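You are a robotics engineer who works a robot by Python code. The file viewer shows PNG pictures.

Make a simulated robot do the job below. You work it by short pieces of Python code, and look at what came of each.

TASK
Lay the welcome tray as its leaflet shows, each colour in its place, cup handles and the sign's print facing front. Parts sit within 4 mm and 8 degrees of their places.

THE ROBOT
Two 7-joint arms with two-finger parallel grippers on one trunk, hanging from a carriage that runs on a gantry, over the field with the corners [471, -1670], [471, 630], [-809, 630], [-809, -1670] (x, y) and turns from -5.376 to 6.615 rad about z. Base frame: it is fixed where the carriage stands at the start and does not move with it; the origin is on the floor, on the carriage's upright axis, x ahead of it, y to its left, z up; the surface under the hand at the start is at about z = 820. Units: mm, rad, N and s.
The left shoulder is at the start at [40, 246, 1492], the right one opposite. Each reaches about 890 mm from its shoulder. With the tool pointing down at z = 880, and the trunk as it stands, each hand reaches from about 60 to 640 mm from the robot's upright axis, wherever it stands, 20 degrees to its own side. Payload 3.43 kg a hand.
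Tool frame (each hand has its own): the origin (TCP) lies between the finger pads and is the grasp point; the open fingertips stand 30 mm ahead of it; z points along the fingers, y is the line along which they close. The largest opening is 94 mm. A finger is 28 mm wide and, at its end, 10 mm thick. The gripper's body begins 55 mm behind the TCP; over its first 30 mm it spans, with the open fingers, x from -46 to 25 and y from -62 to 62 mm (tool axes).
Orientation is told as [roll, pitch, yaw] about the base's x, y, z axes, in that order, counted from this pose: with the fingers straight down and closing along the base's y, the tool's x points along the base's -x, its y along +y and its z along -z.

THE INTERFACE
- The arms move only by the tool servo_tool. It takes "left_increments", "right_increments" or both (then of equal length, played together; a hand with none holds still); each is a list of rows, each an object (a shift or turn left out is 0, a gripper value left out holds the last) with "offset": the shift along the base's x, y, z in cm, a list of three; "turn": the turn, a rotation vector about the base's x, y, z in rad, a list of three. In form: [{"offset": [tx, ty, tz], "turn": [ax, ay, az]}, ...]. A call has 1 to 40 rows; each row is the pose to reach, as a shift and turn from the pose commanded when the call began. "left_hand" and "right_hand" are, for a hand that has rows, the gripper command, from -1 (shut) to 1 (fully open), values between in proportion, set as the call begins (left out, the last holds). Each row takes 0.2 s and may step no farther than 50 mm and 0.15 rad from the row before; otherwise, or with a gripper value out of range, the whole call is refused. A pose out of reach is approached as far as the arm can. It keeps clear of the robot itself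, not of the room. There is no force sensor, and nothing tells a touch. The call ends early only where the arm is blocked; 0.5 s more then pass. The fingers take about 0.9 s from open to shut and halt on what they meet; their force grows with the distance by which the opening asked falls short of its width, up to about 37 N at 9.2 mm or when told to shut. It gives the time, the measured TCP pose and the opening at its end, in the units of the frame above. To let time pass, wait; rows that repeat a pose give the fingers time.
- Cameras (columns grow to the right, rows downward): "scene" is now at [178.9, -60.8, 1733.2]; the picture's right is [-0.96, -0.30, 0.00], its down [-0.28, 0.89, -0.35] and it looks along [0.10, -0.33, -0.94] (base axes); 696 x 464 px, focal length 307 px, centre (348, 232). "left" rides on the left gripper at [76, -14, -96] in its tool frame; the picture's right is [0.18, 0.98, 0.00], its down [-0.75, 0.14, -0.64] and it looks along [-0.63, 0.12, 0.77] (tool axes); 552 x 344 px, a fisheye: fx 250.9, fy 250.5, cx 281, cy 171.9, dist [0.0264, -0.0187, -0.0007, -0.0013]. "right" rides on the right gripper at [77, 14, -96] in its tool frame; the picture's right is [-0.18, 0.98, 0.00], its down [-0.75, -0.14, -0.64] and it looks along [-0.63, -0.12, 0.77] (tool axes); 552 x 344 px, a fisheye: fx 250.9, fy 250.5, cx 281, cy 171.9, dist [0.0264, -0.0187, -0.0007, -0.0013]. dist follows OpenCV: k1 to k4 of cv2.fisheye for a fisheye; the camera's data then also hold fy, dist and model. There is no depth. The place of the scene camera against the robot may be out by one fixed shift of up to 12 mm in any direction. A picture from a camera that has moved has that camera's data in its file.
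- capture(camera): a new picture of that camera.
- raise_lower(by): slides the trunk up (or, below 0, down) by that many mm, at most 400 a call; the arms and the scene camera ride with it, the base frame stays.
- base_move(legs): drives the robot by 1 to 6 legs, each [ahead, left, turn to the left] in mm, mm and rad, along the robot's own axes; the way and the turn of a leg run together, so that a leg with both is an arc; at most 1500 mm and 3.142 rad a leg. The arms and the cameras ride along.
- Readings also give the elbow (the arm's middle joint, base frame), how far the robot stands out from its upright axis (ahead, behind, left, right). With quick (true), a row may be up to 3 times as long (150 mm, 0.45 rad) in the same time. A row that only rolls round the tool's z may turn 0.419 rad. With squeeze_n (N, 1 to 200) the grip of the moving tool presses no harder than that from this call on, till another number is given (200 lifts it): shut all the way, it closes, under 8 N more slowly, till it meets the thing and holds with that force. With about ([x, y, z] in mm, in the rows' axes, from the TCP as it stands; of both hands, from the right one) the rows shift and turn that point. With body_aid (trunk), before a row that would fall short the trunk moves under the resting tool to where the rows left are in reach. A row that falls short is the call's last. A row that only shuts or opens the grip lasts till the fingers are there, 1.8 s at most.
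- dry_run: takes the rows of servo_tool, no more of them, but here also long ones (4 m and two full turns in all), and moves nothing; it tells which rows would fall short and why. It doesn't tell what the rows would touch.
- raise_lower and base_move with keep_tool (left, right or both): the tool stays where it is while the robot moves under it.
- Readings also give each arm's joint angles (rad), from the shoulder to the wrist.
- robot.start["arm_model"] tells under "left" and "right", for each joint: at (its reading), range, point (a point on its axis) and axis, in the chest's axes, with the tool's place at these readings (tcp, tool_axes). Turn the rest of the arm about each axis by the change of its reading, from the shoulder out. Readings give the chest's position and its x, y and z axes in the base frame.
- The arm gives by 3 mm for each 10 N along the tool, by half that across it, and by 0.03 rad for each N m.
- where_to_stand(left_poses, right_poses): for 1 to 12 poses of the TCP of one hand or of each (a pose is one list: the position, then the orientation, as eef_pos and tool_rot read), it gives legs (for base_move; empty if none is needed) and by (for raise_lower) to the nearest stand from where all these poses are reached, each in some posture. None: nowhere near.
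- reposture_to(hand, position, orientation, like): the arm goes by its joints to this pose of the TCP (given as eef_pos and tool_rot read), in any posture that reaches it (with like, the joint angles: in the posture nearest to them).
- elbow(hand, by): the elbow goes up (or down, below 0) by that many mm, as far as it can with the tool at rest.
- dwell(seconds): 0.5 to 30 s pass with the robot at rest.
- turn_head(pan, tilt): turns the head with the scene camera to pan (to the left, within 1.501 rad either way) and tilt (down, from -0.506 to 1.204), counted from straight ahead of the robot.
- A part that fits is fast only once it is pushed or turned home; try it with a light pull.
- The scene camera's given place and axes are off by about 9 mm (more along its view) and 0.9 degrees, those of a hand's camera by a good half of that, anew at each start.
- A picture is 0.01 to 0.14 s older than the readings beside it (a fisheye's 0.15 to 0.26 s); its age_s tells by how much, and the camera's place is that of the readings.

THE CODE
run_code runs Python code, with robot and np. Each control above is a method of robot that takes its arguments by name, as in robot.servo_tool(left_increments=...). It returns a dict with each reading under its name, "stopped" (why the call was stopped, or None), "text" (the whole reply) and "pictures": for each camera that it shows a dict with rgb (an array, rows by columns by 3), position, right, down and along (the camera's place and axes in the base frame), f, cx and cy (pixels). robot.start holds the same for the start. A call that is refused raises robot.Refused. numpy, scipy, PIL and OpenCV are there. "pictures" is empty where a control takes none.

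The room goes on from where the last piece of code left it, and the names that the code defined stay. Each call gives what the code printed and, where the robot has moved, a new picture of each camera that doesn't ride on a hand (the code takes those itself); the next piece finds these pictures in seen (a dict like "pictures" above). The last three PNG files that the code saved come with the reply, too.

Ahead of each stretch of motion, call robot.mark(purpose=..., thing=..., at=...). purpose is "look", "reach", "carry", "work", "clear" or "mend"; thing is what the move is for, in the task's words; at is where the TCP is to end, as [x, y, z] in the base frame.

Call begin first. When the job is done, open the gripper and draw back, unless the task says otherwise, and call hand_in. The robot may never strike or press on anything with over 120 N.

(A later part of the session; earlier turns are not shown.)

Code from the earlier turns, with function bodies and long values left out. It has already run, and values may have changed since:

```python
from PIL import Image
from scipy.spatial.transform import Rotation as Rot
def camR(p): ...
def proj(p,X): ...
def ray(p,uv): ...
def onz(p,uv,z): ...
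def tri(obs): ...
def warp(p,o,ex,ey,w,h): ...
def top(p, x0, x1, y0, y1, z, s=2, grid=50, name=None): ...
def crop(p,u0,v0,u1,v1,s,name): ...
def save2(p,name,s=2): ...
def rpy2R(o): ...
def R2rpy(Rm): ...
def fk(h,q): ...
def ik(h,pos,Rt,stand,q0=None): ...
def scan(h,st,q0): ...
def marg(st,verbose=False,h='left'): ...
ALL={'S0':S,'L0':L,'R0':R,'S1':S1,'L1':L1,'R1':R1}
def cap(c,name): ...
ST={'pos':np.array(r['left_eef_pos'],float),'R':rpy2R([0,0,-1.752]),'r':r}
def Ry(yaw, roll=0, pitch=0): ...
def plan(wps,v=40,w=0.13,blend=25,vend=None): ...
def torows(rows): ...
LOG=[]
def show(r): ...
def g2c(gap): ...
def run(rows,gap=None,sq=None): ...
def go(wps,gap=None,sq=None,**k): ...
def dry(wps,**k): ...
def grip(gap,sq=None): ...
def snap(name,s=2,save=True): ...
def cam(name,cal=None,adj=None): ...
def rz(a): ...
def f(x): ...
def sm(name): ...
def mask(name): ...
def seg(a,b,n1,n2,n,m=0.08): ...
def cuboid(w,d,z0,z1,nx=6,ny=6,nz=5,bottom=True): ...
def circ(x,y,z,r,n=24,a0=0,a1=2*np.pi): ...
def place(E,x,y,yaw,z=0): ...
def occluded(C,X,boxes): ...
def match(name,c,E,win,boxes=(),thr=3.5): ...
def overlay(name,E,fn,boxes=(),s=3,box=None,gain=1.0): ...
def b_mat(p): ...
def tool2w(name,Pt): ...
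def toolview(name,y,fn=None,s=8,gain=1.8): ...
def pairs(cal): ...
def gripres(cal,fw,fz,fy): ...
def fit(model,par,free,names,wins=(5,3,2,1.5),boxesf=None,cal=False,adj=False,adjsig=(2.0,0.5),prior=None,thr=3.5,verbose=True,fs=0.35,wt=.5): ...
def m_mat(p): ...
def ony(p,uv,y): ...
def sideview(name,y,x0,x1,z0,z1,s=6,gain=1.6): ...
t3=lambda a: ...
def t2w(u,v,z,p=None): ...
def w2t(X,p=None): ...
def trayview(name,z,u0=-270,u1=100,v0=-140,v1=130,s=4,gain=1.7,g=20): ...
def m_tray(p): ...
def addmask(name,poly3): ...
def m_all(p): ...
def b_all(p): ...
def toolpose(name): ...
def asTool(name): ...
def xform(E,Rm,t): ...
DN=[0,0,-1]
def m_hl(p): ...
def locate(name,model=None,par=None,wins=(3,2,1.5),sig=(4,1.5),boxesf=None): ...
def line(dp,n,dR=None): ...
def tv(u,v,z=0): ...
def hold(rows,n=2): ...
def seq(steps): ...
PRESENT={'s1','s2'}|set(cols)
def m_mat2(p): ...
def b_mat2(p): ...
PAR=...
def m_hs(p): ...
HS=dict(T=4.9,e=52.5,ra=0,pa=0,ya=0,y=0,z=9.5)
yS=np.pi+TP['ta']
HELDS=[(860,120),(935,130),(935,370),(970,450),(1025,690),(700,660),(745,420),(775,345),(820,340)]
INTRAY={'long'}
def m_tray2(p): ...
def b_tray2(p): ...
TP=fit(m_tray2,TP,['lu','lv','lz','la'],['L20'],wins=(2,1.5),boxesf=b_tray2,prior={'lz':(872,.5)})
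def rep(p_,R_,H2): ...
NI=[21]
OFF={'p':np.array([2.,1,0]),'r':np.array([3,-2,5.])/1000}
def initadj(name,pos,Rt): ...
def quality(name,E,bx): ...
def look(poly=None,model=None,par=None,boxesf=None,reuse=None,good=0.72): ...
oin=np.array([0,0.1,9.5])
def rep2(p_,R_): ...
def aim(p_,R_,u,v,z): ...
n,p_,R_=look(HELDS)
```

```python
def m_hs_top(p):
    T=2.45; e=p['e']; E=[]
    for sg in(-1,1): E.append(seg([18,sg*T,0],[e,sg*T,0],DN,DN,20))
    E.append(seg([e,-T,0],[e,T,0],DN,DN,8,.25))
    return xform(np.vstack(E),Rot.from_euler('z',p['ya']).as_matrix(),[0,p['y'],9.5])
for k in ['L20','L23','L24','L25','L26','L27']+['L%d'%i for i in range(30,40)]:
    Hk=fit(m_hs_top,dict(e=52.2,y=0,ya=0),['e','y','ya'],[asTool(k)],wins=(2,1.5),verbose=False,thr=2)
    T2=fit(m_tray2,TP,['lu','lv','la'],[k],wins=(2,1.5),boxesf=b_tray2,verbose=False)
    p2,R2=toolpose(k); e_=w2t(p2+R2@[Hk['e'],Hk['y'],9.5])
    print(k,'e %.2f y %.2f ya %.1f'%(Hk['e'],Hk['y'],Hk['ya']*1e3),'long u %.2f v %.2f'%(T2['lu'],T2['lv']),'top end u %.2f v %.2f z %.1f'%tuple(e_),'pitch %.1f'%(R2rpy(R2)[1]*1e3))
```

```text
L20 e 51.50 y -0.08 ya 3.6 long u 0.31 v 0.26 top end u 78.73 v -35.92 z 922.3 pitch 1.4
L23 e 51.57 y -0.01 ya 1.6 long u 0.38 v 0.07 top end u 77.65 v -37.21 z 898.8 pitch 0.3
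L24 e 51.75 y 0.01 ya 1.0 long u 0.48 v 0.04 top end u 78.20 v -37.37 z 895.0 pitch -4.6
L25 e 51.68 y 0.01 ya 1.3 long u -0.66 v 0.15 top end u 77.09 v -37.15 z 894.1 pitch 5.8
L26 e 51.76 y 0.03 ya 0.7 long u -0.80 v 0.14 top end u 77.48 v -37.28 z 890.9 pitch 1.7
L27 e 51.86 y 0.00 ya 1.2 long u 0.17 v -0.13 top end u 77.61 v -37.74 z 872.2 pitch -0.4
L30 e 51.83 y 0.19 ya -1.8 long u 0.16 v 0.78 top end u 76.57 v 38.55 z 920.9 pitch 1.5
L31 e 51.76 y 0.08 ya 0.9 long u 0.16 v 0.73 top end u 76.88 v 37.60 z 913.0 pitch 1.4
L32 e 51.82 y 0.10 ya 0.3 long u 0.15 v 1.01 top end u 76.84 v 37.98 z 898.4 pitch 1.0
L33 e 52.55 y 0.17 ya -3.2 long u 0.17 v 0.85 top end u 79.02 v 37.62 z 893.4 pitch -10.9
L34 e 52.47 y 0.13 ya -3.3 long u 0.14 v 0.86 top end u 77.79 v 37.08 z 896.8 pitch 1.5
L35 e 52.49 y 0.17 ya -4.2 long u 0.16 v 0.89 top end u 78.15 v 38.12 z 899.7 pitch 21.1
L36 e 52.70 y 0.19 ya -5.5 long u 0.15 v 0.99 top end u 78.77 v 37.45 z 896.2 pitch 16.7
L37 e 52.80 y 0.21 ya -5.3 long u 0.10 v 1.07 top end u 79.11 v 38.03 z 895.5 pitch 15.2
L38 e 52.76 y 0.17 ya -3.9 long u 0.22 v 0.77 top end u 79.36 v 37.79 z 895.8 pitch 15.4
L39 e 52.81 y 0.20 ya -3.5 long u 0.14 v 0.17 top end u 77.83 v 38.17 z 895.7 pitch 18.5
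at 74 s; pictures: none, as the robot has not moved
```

```python
robot.mark(purpose="mend",thing="short divider",at=t2w(25.4,37.7,911).round().tolist())
def inhand(n):
    Hk=fit(m_hs_top,dict(e=52.7,y=0,ya=0),['e','y','ya'],[asTool(n)],wins=(2,1.5),verbose=False,thr=2); print('e %.2f y %.2f ya %.1f'%(Hk['e'],Hk['y'],Hk['ya']*1e3)); return Hk
Rin=Rot.from_euler('y',-0.043).as_matrix(); eC=52.3-77.7
def aim2(p_,R_,e,u,v,z,tilt):
    Rt=Ry(yS)@Rot.from_euler('y',tilt).as_matrix()@Rin.T; pt=t2w(u,v,z)-Rt@(oin+Rin@[eC+e,0,45])
    rep2(pt,Rt); return pt-p_,Rot.from_matrix(Rt@R_.T).as_rotvec()
rep2(p_,R_)
dp,dr=aim2(p_,R_,-77.7,-77.7,37.7,853.5,0.04); print(dp,dr*1000)
dp=dp+[0,0,1.3]+tv(0.3,1.0)
run(hold(seq([([0,0,4],1),(dp-[0,0,4],2,dr)]),2))
n,p_,R_=look(HELDS); inhand(n); H3=fit(m_hs,HS,['e','y','ra','pa'],[asTool(n)],wins=(3,2,1.5)); rep2(p_,R_)
```

```text
[ 76.2  38.3 848.4]
[ -1.5  37.5 850.3]
[-79.1  36.7 852.2]
[ 77.6  37.7 859.7]
[ -0.1  37.7 856.6]
[-77.7  37.7 853.5]
[-2.1  0.5  7.9] [-17.4 -62.1 -10.3]
t 74.8 pos [634.4, -286.4, 912.6] rot [0.007, 0.09, 2.898] gap 3.8 | err [0.2 1.7 0.4] [-4.  2.  6.] | q [1.14, 1.78, -2.03, 1.62, -0.66, -0.04, -0.22] cz 1391.2 
L40 q 0.77 tool [ 635.7 -286.7  911.9] rp [ 7.8 90.1] yaw 2.9038 | -cmd [ 1.4  1.4 -0.3] [-5.2  2.3 11.8]
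e 52.59 y 0.18 ya -5.9
L40t 53 / 57 med px 0.13 
{'e': 52.8, 'y': 0.2, 'ra': 0.002, 'pa': -0.04}
[ 77.1  37.5 860. ]
[ -0.5  36.6 856.3]
[-78.1  35.8 852.7]
at 75 s; pictures: scene
```

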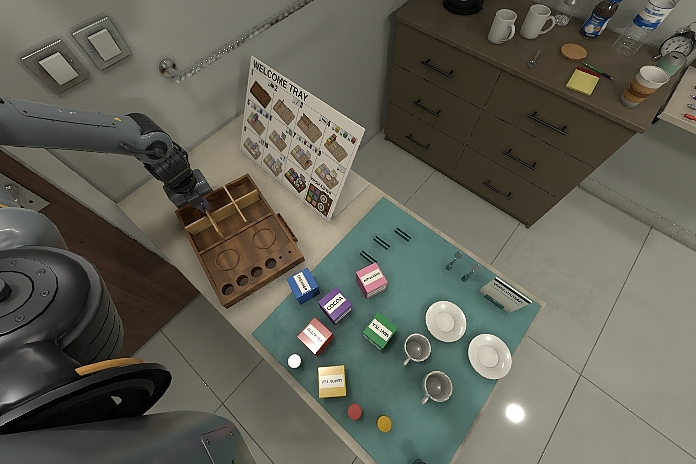

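```python
dp,dr=aim2(p_,R_,-77.7,-77.6,37.7,853.0,0.045); print(dp,dr*1000)
run(hold(seq([(dp,2,dr*[0,0,.8])]),3))
n,p_,R_=look(HELDS); inhand(n); rep2(p_,R_)
```

```text
[ 77.6  37.7 860. ]
[  0.   37.7 856.5]
[-77.6  37.7 853. ]
[0.7 0.2 0.1] [  8.    0.1 -10.6]
t 75.9 pos [634.5, -286.4, 912.5] rot [0.006, 0.091, 2.889] gap 3.8 | err [-0.5  1.5  0.2] [-4.  1.  6.] | q [1.14, 1.78, -2.03, 1.62, -0.66, -0.04, -0.23] cz 1391.2 
L41 q 0.77 tool [ 636.1 -286.   911.9] rp [ 7.5 91.4] yaw 2.8951 | -cmd [ 1.1  1.9 -0.5] [-5.3  1.  11.5]
e 52.64 y 0.17 ya -6.5
[ 77.4  37.9 860. ]
[ -0.2  37.7 856.2]
[-77.8  37.5 852.5]
at 76 s; pictures: scene
```

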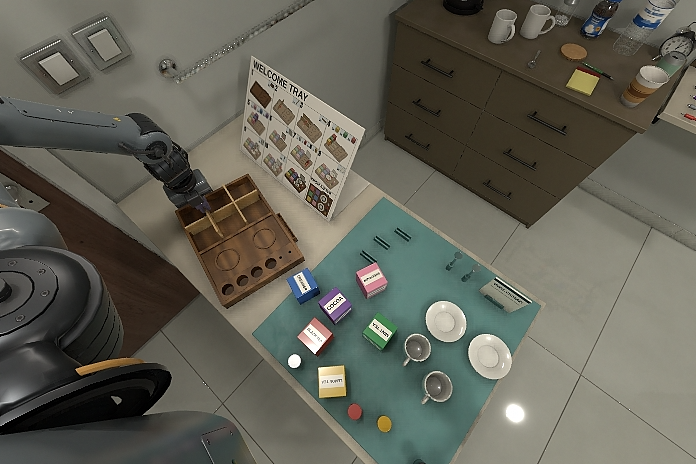

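```python
robot.mark(purpose="work",thing="short divider",at=t2w(25.4,37.7,881).round().tolist())
run(hold(seq([([0,0,-3.8],2)]),2))
n,p_,R_=look(HELDS); inhand(n); rep2(p_,R_)
```

```text
t 76.8 pos [634.4, -287.9, 909.8] rot [0.006, 0.091, 2.889] gap 3.8 | err [-0.6 -0.   1.3] [-4.  1.  6.] | q [1.13, 1.78, -2.03, 1.62, -0.65, -0.04, -0.23] cz 1391.2 
L42 q 0.77 tool [ 636.7 -286.4  908.9] rp [ 7.6 91. ] yaw 2.8948 | -cmd [1.7 1.5 0.4] [-5.3  1.4 11.2]
e 52.62 y 0.20 ya -7.0
[ 78.1  37.6 857. ]
[  0.5  37.4 853.3]
[-77.1  37.3 849.5]
at 77 s; pictures: scene
```

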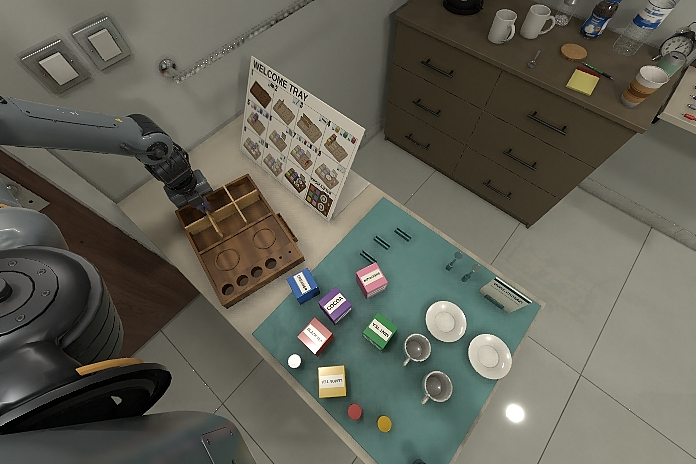

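```python
dp,dr=aim2(p_,R_,0,-0.6,37.7,847.5,0.008); print(dp,dr*1000); dr[2]=0
run(hold(seq([(dp*[1,1,0.4],2,dr*.6),(dp*[0,0,.6],2,dr*.4)]),2))
n,p_,R_=look(HELDS); inhand(n); rep2(p_,R_)
TP2=fit(m_tray2,TP,['lu','lv','la'],[n],wins=(2,1.5),boxesf=b_tray2)
```

```text
[ 77.1  37.7 848.1]
[ -0.6  37.7 847.5]
[-78.3  37.7 846.9]
[ 1.  -0.4 -6.7] [17.2 36.9 -1.7]
t 78.1 pos [634.9, -288.1, 904.7] rot [-0.007, 0.061, 2.884] gap 3.8 | err [-1.1  0.2  2.9] [ -1. -10.   1.] | q [1.13, 1.75, -2.04, 1.58, -0.66, 0.01, -0.23] cz 1391.3 
L43 q 0.81 tool [ 637.9 -287.1  905.3] rp [-8.8 59.1] yaw 2.8911 | -cmd [1.9 1.2 3.4] [ 1.6 -8.8  8.7]
e 52.25 y 0.24 ya -6.4
[ 77.8  38.  851.6]
[  0.1  38.1 850.4]
[-77.6  38.1 849.1]
L43 144 / 146 med px 0.12 [ 2.1 -0.3  8.2  2.9  2.7 -0.7]
{'lu': 0.2, 'lv': 0.9, 'la': 0.001}
at 78 s; pictures: scene
```

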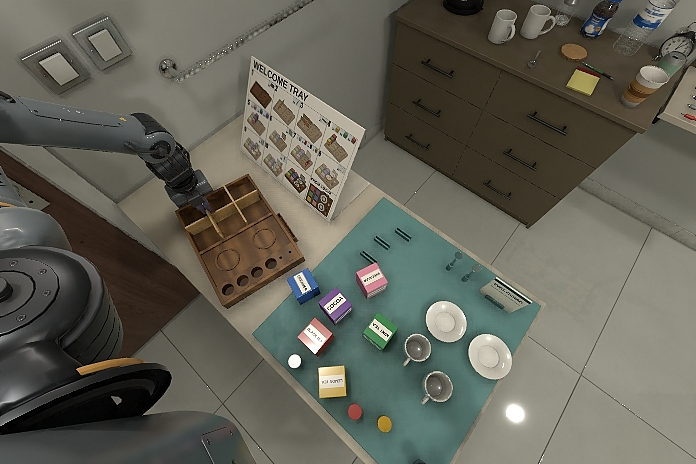

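```python
ims=[trayview(k,852,62,92,23,53,s=16,g=5,gain=2) for k in ['L42','L43','L39']]
Image.fromarray(np.hstack(ims)).save('a.png')
H3=fit(m_hs,HS,['e','y','ra','pa'],[asTool('L43')],wins=(3,2,1.5))
overlay('L43',None,'b.png',s=10,box=(265,25,335,110),gain=2)
```

```text
L43t 55 / 57 med px 0.15 
{'e': 52.0, 'y': 0.1, 'ra': 0.005, 'pa': -0.021}
at 78 s; pictures: a.png, b.png
```

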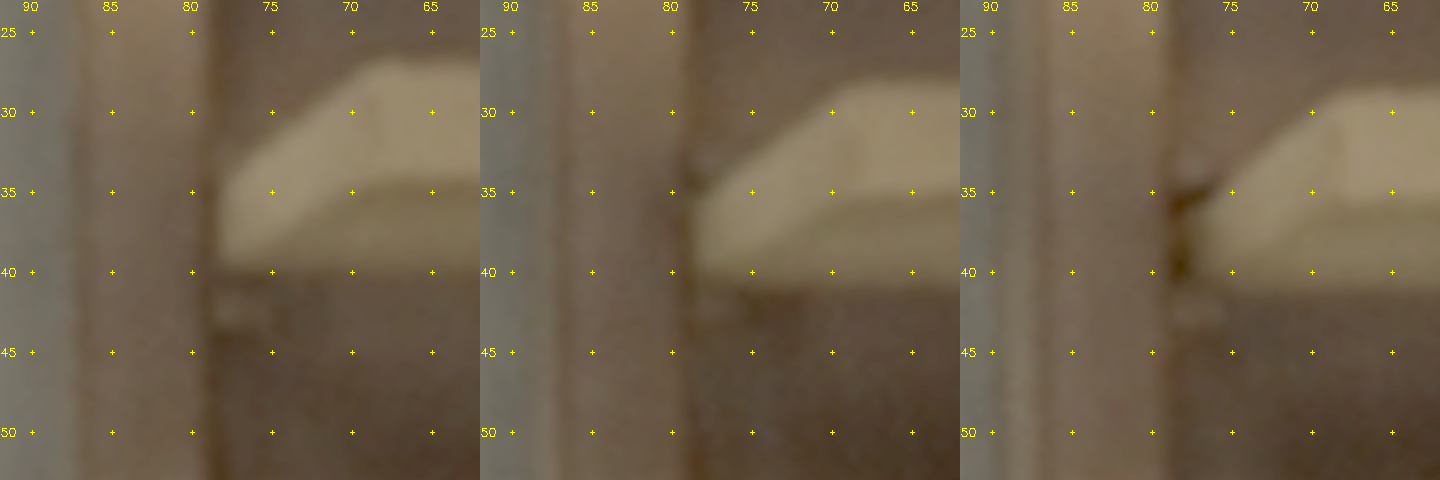

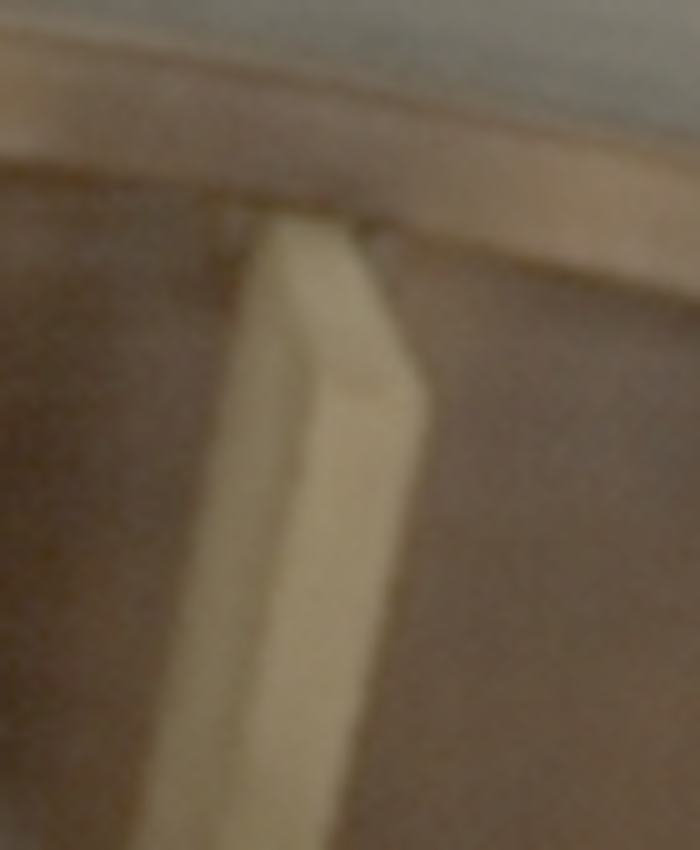

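```python
Rin=Rot.from_euler('y',-0.026).as_matrix(); eC=52.1-77.7
run(hold(seq([([0,0,1.8],1),(tv(-1.2,-1.1,0),2)]),2))
n,p_,R_=look(HELDS); inhand(n); rep2(p_,R_)
TP2=fit(m_tray2,TP,['lu','lv','la'],[n],wins=(2,1.5),boxesf=b_tray2)
Image.fromarray(trayview(n,852,62,92,23,53,s=16,g=5,gain=2)).save('a.png')
```

```text
t 79.4 pos [634.1, -289.0, 903.2] rot [-0.007, 0.051, 2.883] gap 3.8 | err [-0.5  0.1 -0.4] [ 2. -1.  0.] | q [1.13, 1.74, -2.04, 1.57, -0.66, 0.03, -0.24] cz 1391.1 
L44 q 0.75 tool [ 637.3 -287.8  903.1] rp [-8. 51.] yaw 2.8889 | -cmd [ 2.7  1.3 -0.5] [ 2.8 -0.8  6.4]
e 52.63 y 0.26 ya -6.0
[ 77.4  37.  850. ]
[ -0.3  37.2 848. ]
[-78.   37.5 846.1]
L44 144 / 145 med px 0.12 [ 1.   0.1  8.1  2.3  2.3 -0.9]
{'lu': 0.1, 'lv': 0.9, 'la': 0.0}
at 79 s; pictures: scene, a.png
```

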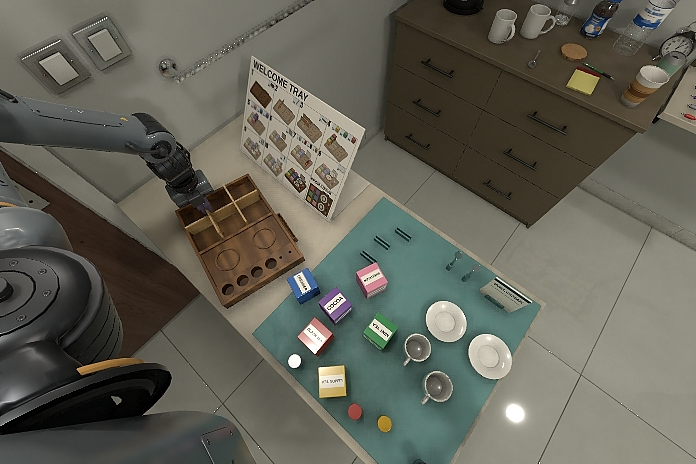

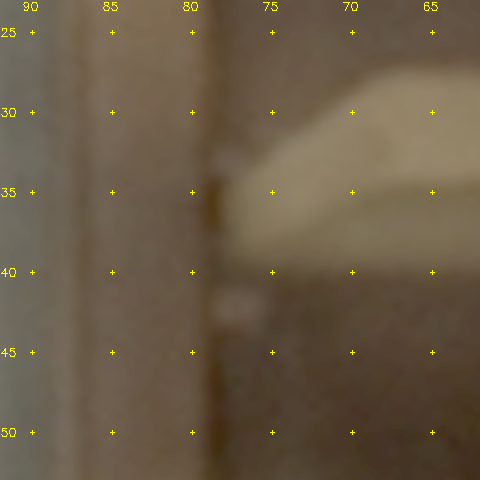

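```python
Rin=Rot.from_euler('y',-0.043).as_matrix(); eC=52.3-77.7
run(hold(seq([(tv(0.4,0.4,-7),2,tv(0,0.008,0))]),2))
n,p_,R_=look(HELDS); inhand(n); rep2(p_,R_)
if OFF['p'][2]<1.5:
    zc=w2t(p_+R_@(oin+Rin@[eC,0,45]))[2]
    run(hold(seq([([0,0,832-zc],2),([0,0,-7.5],2)]),2))
    n,p_,R_=look(HELDS); inhand(n); rep2(p_,R_)
overlay(n,None,'a.png',s=2,gain=1.5)
```

```text
t 80.2 pos [634.7, -288.4, 898.8] rot [-0.004, 0.05, 2.88] gap 3.8 | err [-0.4  0.4  2.2] [-3. -7. -3.] | q [1.12, 1.73, -2.05, 1.55, -0.63, 0.03, -0.23] cz 1391.2 
L45 q 0.77 tool [ 637.5 -287.5  896.5] rp [-5.  50.3] yaw 2.8874 | -cmd [ 2.5  1.3 -0.2] [-1.8 -7.1  4.7]
e 52.55 y 0.25 ya -5.7
[ 77.   37.  842.4]
[ -0.7  37.4 841.8]
[-78.4  37.8 841.2]
t 81.5 pos [635.5, -289.2, 881.1] rot [-0.003, 0.033, 2.881] gap 3.8 | err [ 0.4 -0.4  1.8] [ 1. 10. -2.] | q [1.09, 1.68, -2.09, 1.5, -0.58, 0.07, -0.21] cz 1390.8 
L46 q 0.76 tool [ 638.6 -287.7  881.3] rp [-4.9 36.6] yaw 2.8886 | -cmd [3.6 1.1 1.9] [1.6 6.2 6. ]
e 52.76 y 0.25 ya -6.3
[ 77.4  37.2 826.4]
[ -0.3  37.5 826.9]
[-78.   37.8 827.4]
at 82 s; pictures: scene, a.png
```

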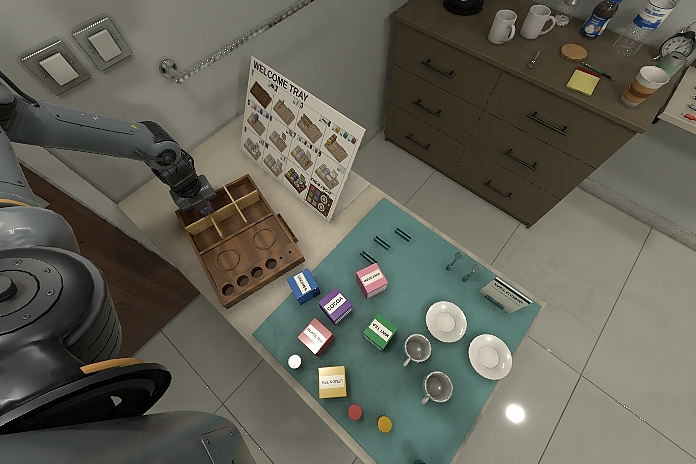

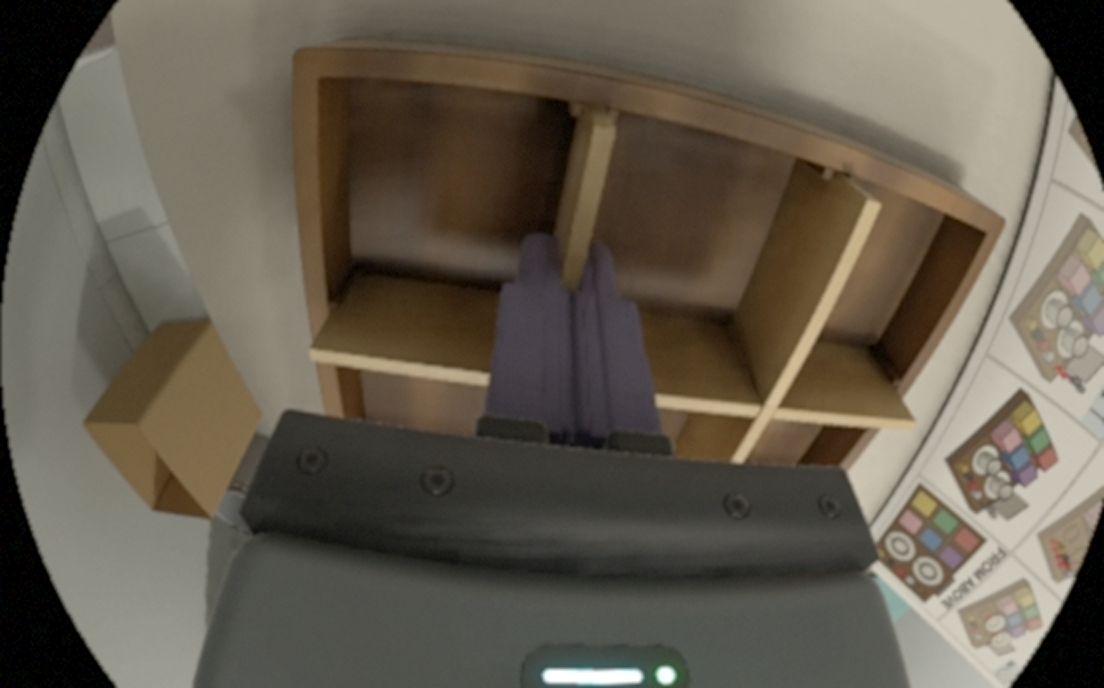

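```python
ims=[]
for c_,k in [('yellow','S1'),('green','L3'),('red','L3'),('pink','L4'),('blue','L1'),('purple','L3')]:
    Rm=rz(PAR[c_+'_a']); s=3; o=np.array([PAR[c_+'_x'],PAR[c_+'_y'],890.5]); 
    if k[0]=='S': o=o+[-12,10,0]
    im=warp(cam(k),o+Rm@[40,-40,0],-Rm[:,0]/s,Rm[:,1]/s,80*s,80*s); ims.append(im)
c_='yellow'; Rm=rz(PAR[c_+'_a']); o=np.array([PAR[c_+'_x'],PAR[c_+'_y'],890.5])
ex_=[warp(cam(k),o+Rm@[50,-50,0],-Rm[:,0]/2.4,Rm[:,1]/2.4,240,240) for k in ['S0','S2','S3','L18','L28','L2']]
Image.fromarray(np.vstack([np.hstack(ims),np.hstack(ex_)])).save('a.png')
```

```text
at 82 s; pictures: a.png
```

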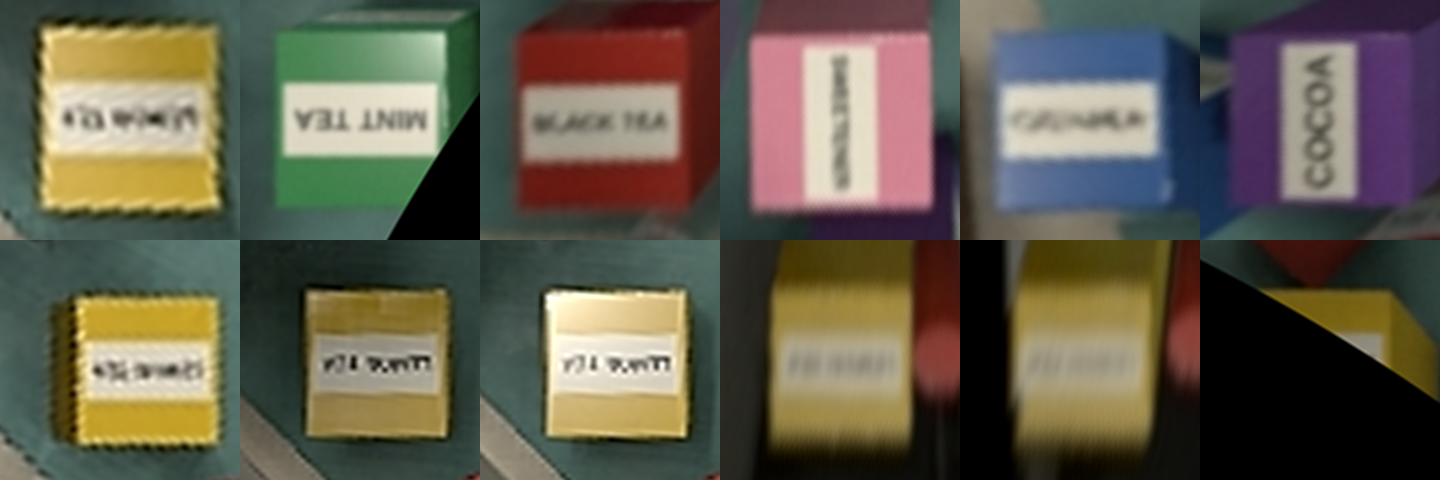

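```python
INTRAY.add('sf'); PRESENT.discard('s1')
CELL={'red':(40.4,-75.6),'green':(40.4,0.2),'yellow':(40.4,75.8),'purple':(-40.4,-75.6),'blue':(-40.4,0.2),'pink':(-40.4,75.8)}
LAB={'yellow':PAR['yellow_a']-np.pi,'green':PAR['green_a']-np.pi,'red':PAR['red_a'],'pink':PAR['pink_a']-np.pi/2,'blue':PAR['blue_a'],'purple':PAR['purple_a']+np.pi/2}
def yawwps(pts,y0,y1,i0,i1):
    """spread the turn y0->y1 over the legs i0..i1 of pts [(pos,speed)], by length"""
    Ps=[ST['pos']]+[np.array(p[0],float) for p in pts]; Ls=np.array([np.linalg.norm(Ps[i+1]-Ps[i]) if i0<=i<=i1 else 0 for i in range(len(pts))]); f=np.cumsum(Ls)/Ls.sum()
    return [(p[0],Ry(y0+(y1-y0)*f[i]),p[1]) for i,p in enumerate(pts)]
def chk(wps,**k):
    rows=plan(wps,**k); st=int(np.ceil(len(rows)/40)); rows=rows[::-1][::st][::-1]
    r=robot.dry_run(left_increments=torows(rows)); ok='every row is in reach' in r['text']
    if not ok: print(r['text'])
    return ok
YAW=2.885
c_='yellow'; yp=4.463-(TP['ta']-LAB[c_]); X=np.array([PAR[c_+'_x'],PAR[c_+'_y'],0]); print(yp)
p0=ST['pos'].copy()
wp=yawwps([(p0+[0,0,45],25),([540,-300,960],40),([280,-320,965],45),(X+[25,-20,955],45),(X+[0,0,932],30),(X+[0,0,906.5],15)],YAW,yp,1,3)
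wp[0]=(wp[0][0],ST['R'],25)
nxt=[(X+[0,0,950],None),(X+[40,-40,992],Ry(yp+.2)),([300,-330,992],Ry(3.4)),(t2w(*CELL[c_],985),Ry(4.463)),(t2w(*CELL[c_],908),None)]
print(chk(wp,w=.14),chk(wp+nxt,w=.14))
```

```text
2.363674846354443
True True
at 82 s; pictures: scene
```

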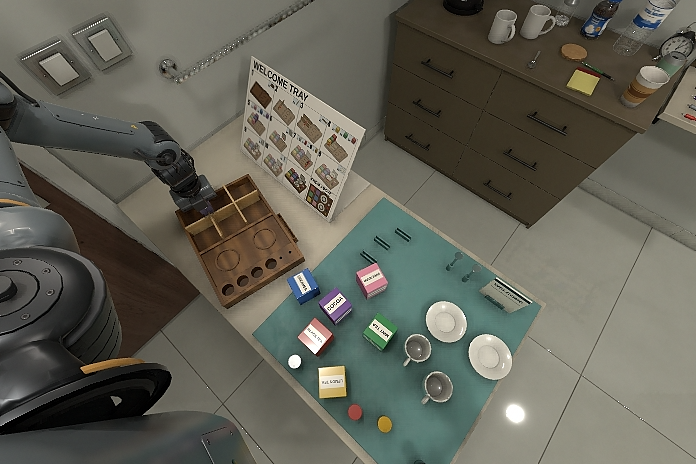

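```python
robot.mark(purpose="clear",thing="short divider",at=(p0+[0,0,45]).round().tolist())
run([(ST['pos']+[0,0,1],ST['R'])]*2,gap=78)
robot.mark(purpose="reach",thing="yellow box",at=[63,-197,906])
go(wp[:-1],w=.14); OFF['p']=np.zeros(3); OFF['r']=np.zeros(3)
n='L%d'%NI[0]; NI[0]+=1; snap(n,save=False); initadj(n,ST['pos'],ST['R'])
def m_box(p): return place(cuboid(p['bw'],p['bd'],p['z0'],p['bh'],10,10,6),p['x'],p['y'],p['a'])
def boxfit(n,c_,free=('x','y','a')):
    B=dict(bw=58.8,bd=58.8,z0=825.5,bh=890.6,x=PAR[c_+'_x'],y=PAR[c_+'_y'],a=PAR[c_+'_a'])
    return fit(m_box,B,list(free),[n],wins=(5,3,2,1.5))
B=boxfit(n,c_); overlay(n,m_box(B),'a.png',s=2,gain=1.3); print(PAR['yellow_x'],PAR['yellow_y'],PAR['yellow_a'])
```

```text
t 82.8 pos [635.9, -288.0, 880.2] rot [-0.006, 0.046, 2.881] gap 78.3 | err [ 0.8  0.8 -0.1] [ 0. -3. -2.] | q [1.09, 1.68, -2.09, 1.51, -0.57, 0.05, -0.21] cz 1390.4 
t 87.0 pos [62.6, -196.3, 931.3] rot [-0.002, 0.001, 2.367] gap 78.3 | err [-0.3  0.5 -0.7] [ 1. -2.  3.] | q [1.27, 0.28, -2.12, 2.28, -1.26, -0.62, 1.38] cz 1388.9 
L47 13 / 62 med px 0.71 [ 1.2  4.3 -0.2  1.5  0.6 -0.2]
{'x': 61.3, 'y': -197.8, 'a': 0.795}
62.88094938333061 -196.7583154397284 0.7932720131647847
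at 87 s; pictures: scene, a.png
```

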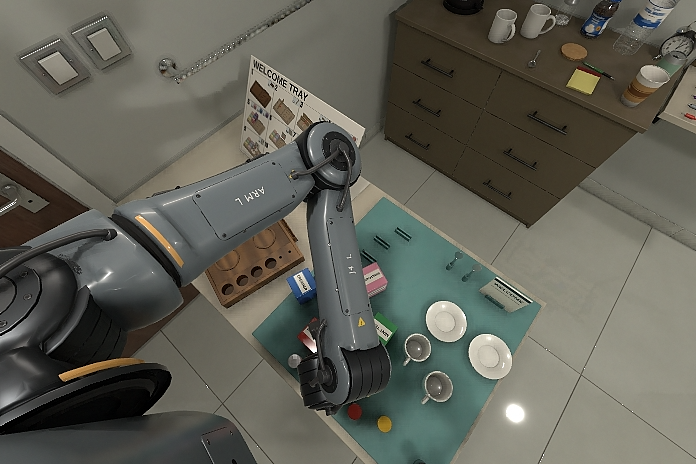

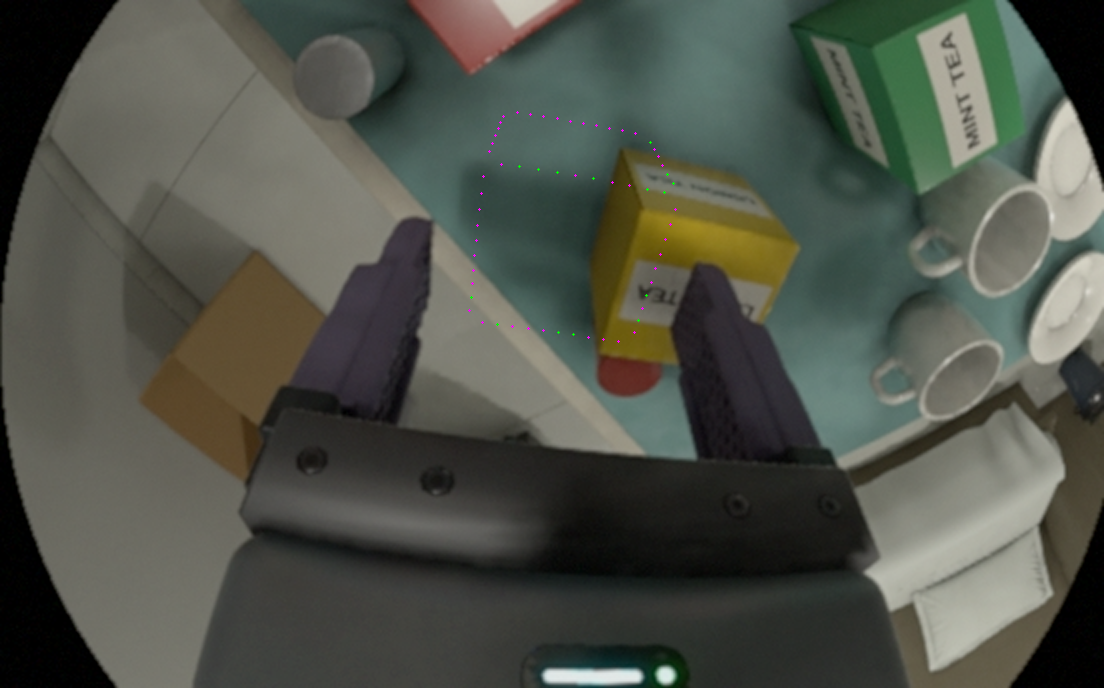

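```python
n2='L%d'%NI[0]; NI[0]+=1; p=snap(n2,save=False); print(p['age_s'],p['position'],ALL[n]['position'])
overlay(n2,m_mat2(PAR),'a.png',b_mat2(PAR),s=2,gain=1.3)
overlay(n,m_mat2(PAR),'b.png',b_mat2(PAR),s=2,gain=1.3)
print(LOG[-1])
```

```text
0.215 [ 125.9 -240.5 1028.4] [ 125.9 -240.5 1028.4]
time: 87.0
left_eef_pos: [62.6, -196.3, 931.3]
left_tool_rot: [-0.002, 0.001, 2.367]
left_finger_gap: 78.3
left_joint angles: [1.274, 0.283, -2.124, 2.278, -1.257, -0.625, 1.381]
left_elbow: [244.6, -403.3, 1275.8]
right_eef_pos: [-467.7, -233.4, 981.2]
right_tool_rot: [-0.001, 0.0, -1.753]
right_finger_gap: 94.0
right_joint angles: [-0.922, 1.93, 0.236, 2.115, -0.84, -0.154, 2.267]
right_elbow: [-580.9, -54.7, 1440.3]
left joints allow a turn about the tool's z of: [4.538, -1.571]
trunk travel left (down, up): [-622.0, 159.0]
robot x, y, heading: [-0.4, -1.0, -1.747]
stands out: [436.0, 94.0, 395.0, 643.0]
chest position: [1.2, 0.1, 1388.9]
chest axes: [[-0.1802, -0.9836, 0.0001], [0.9836, -0.1802, -0.0001], [0.0001, 0.0, 1.0]]
head pan, tilt: [0.899, 1.1]
at 87 s; pictures: a.png, b.png
```

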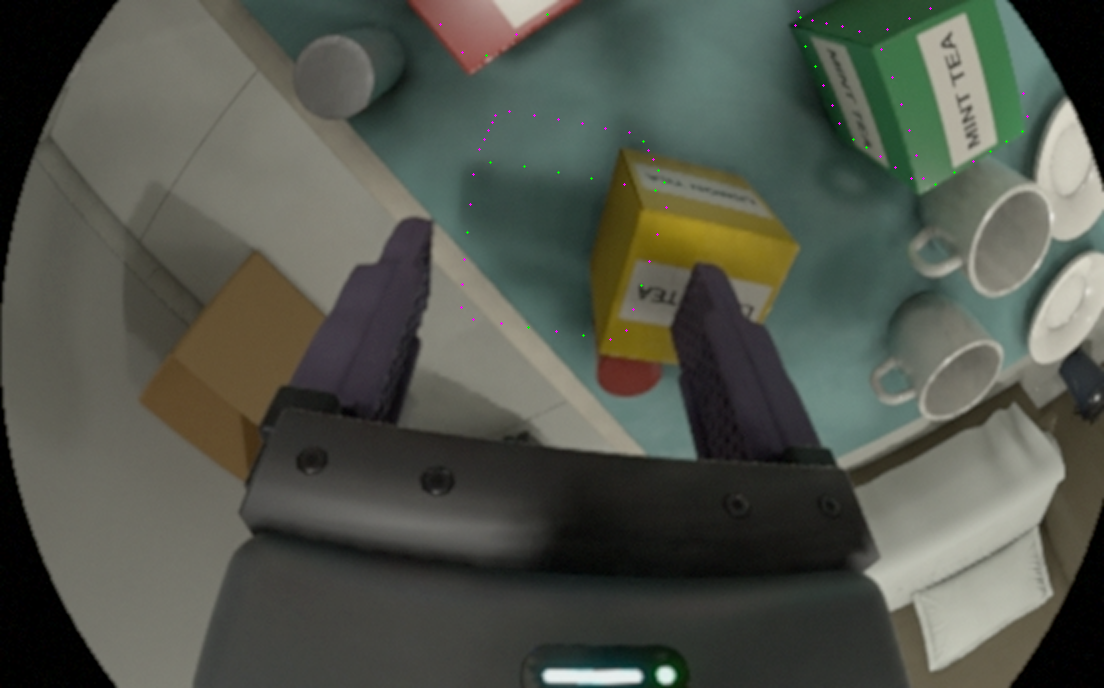

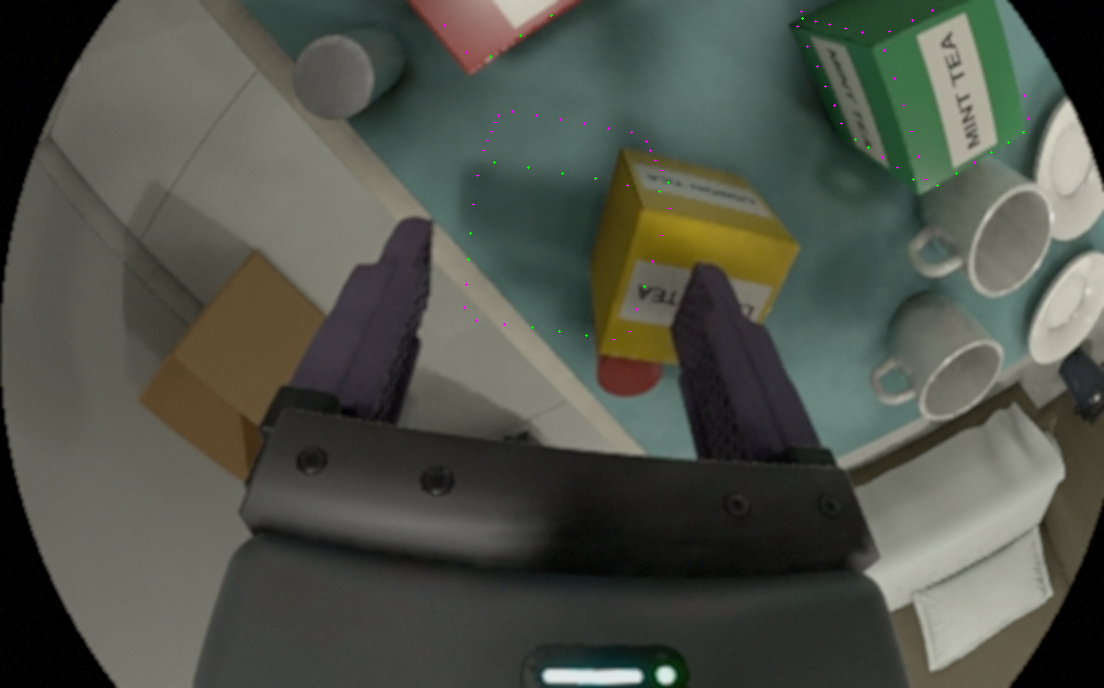

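```python
c=cam(n2); t2=lambda a:(np.array(a)+.5)/2-.5
for uv in [(640,208),(797,245),(601,355)]: print(onz(c,t2(uv),890.6))
for uv in [(623,149),(738,174),(591,268)]: print('bot',onz(c,t2(uv),825.5))
for z in(875,885): print('red jar',onz(c,t2((629,372)),z),'white',onz(c,t2((334,77)),z))
Sx=cap('scene','S4'); top(cam('S4'),-150,250,-400,-100,885,s=3,name='a.png'); top(cam('S3'),-150,250,-400,-100,885,s=3,name='b.png')
sv=dict(ST); ST['pos']=p0+[0,0,1]; ST['R']=wp[0][1]
for p,Rm in plan(wp[:-1],w=.14): print(p,(R2rpy(Rm)*100).round(1))
ST.update(sv)
```

```text
[  63.5 -227.9  890.6]
[  23.5 -267.8  890.6]
[  19.9 -187.1  890.6]
bot [  61.1 -229.   825.5]
bot [  24.5 -267.4  825.5]
bot [  18.7 -186.2  825.5]
red jar [  -7.3 -186.   875. ] white [ 152.2 -173.   875. ]
red jar [   1.5 -189.6  885. ] white [ 150.7 -177.4  885. ]
[ 635.1 -288.8  882.7] [ -0.5   4.3 288.3]
[ 634.9 -288.8  897.2] [ -0.5   4.3 288.3]
[ 628.5 -289.6  919.3] [ -0.5   4.3 288.3]
[ 601.8 -292.7  936.4] [ -0.4   2.8 285.2]
[ 564.9 -297.   950.1] [ -0.2   1.1 281.7]
[ 524.7 -301.   958.9] [  0.   0. 278.]
[ 480.6 -304.6  961.1] [  0.   0. 274.]
[ 435.7 -308.   962. ] [  0.   0. 270.]
[ 390.9 -311.5  962.9] [  0.    0.  265.9]
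[ 346.  -314.9  963.7] [  0.    0.  261.9]
[ 301.5 -316.7  964.4] [  0.    0.  257.9]
[ 259.4 -307.4  963.7] [  0.    0.  253.8]
[ 219.5 -287.5  961.9] [  0.    0.  249.8]
[ 179.9 -266.2  959.8] [  0.    0.  245.7]
[ 140.3 -244.9  957.7] [  0.    0.  241.7]
[ 102.9 -224.3  954. ] [  0.    0.  237.7]
[  76.4 -207.3  943.3] [  0.    0.  236.4]
[  64.7 -198.2  933.6] [  0.    0.  236.4]
[  62.9 -196.8  932. ] [  0.    0.  236.4]
at 87 s; pictures: a.png, b.png
```

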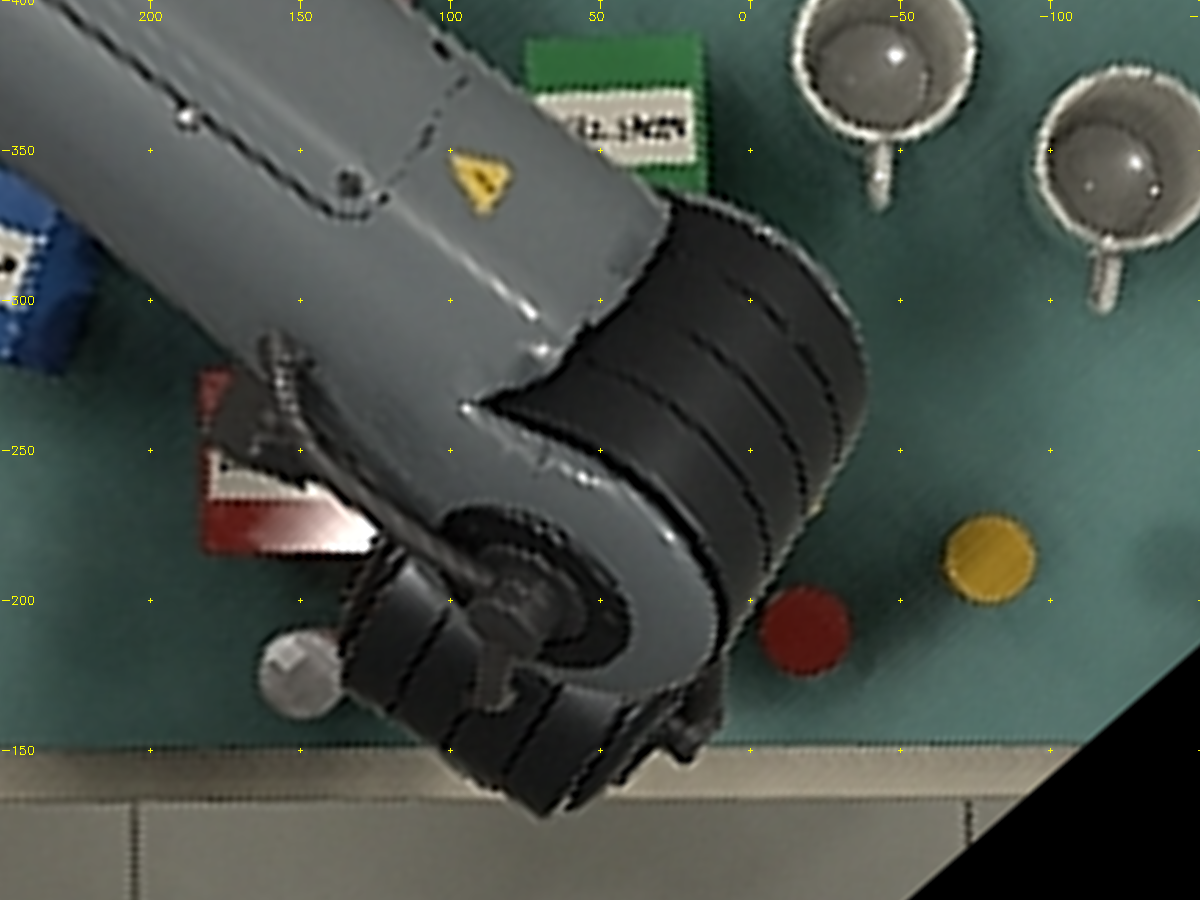

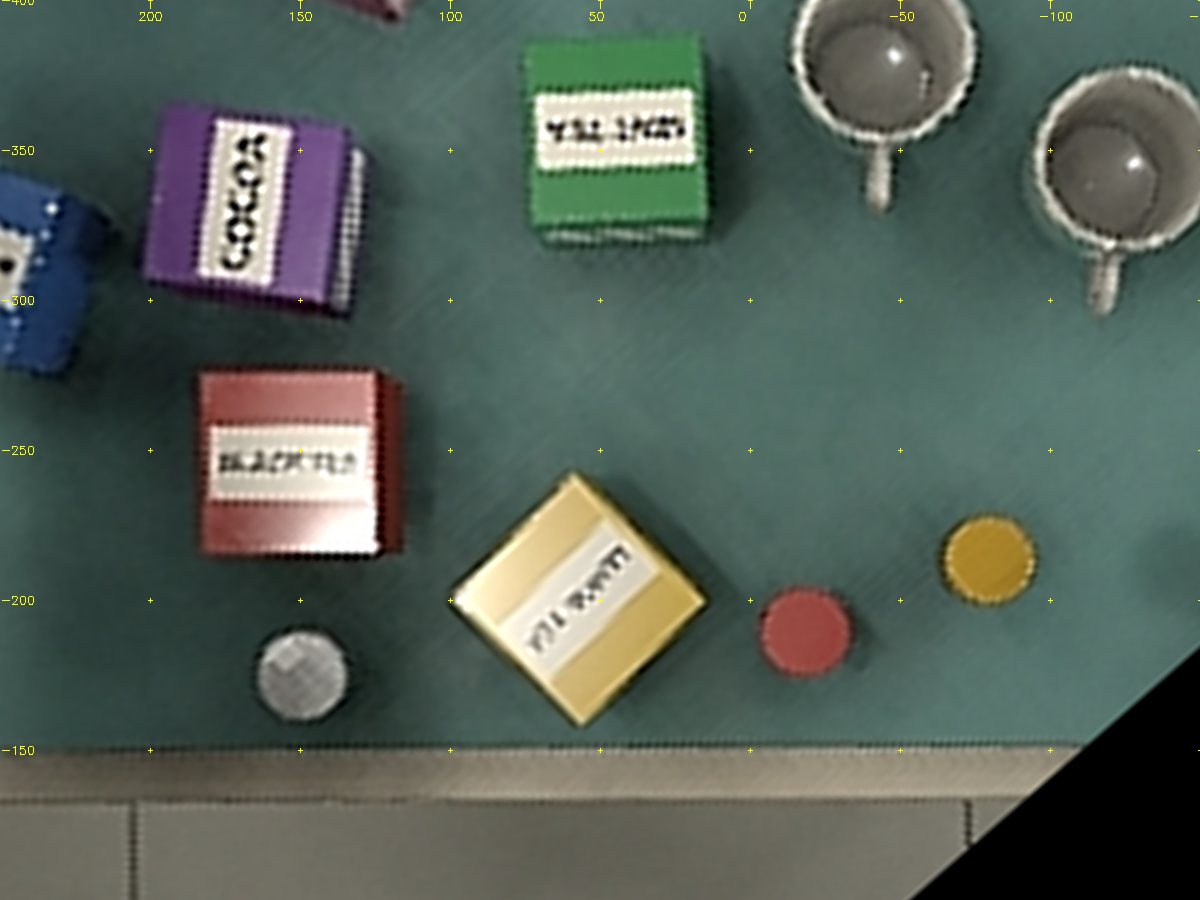

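```python
PAR.update(yellow_x=21.7,yellow_y=-227.5,yellow_a=0.80)
initadj(n2,ST['pos'],ST['R']); B=boxfit(n2,'yellow'); PAR.update(yellow_x=B['x'],yellow_y=B['y'],yellow_a=B['a']); LAB['yellow']=B['a']-np.pi
c_='yellow'; yp=4.463-(TP['ta']-LAB[c_]); X=np.array([B['x'],B['y'],0])
robot.mark(purpose="reach",thing="yellow box",at=(X+[0,0,906]).round().tolist())
run(hold(plan([(X+[0,0,930],Ry(yp),25)]),1))
def hovercheck(c_):
    n='L%d'%NI[0]; NI[0]+=1; snap(n,save=False); initadj(n,ST['pos'],ST['R']); B=boxfit(n,c_)
    qv=quality(n,m_box(B),()); print('q %.2f'%qv,'shift %.1f %.1f %.3f'%(B['x']-PAR[c_+'_x'],B['y']-PAR[c_+'_y'],B['a']-PAR[c_+'_a'])); overlay(n,m_box(B),'a.png',s=2,gain=1.3); return B,qv
B,qv=hovercheck(c_)
```

```text
L48 61 / 68 med px 0.32 [ 1.2  4.3 -0.2  1.5  0.6 -0.2]
{'x': 21.9, 'y': -227.5, 'a': 0.777}
t 88.2 pos [20.8, -226.4, 930.0] rot [-0.004, 0.001, 2.349] gap 78.3 | err [-1.1  1.1  0. ] [ 2. -4.  2.] | q [1.29, 0.23, -2.06, 2.15, -1.25, -0.52, 1.29] cz 1388.9 
L49 49 / 62 med px 0.25 [-0.1  3.9 -2.9  1.7 -0.5 -0.6]
{'x': 21.7, 'y': -227.9, 'a': 0.782}
q 0.52 shift -0.3 -0.4 0.005
at 88 s; pictures: scene, a.png
```

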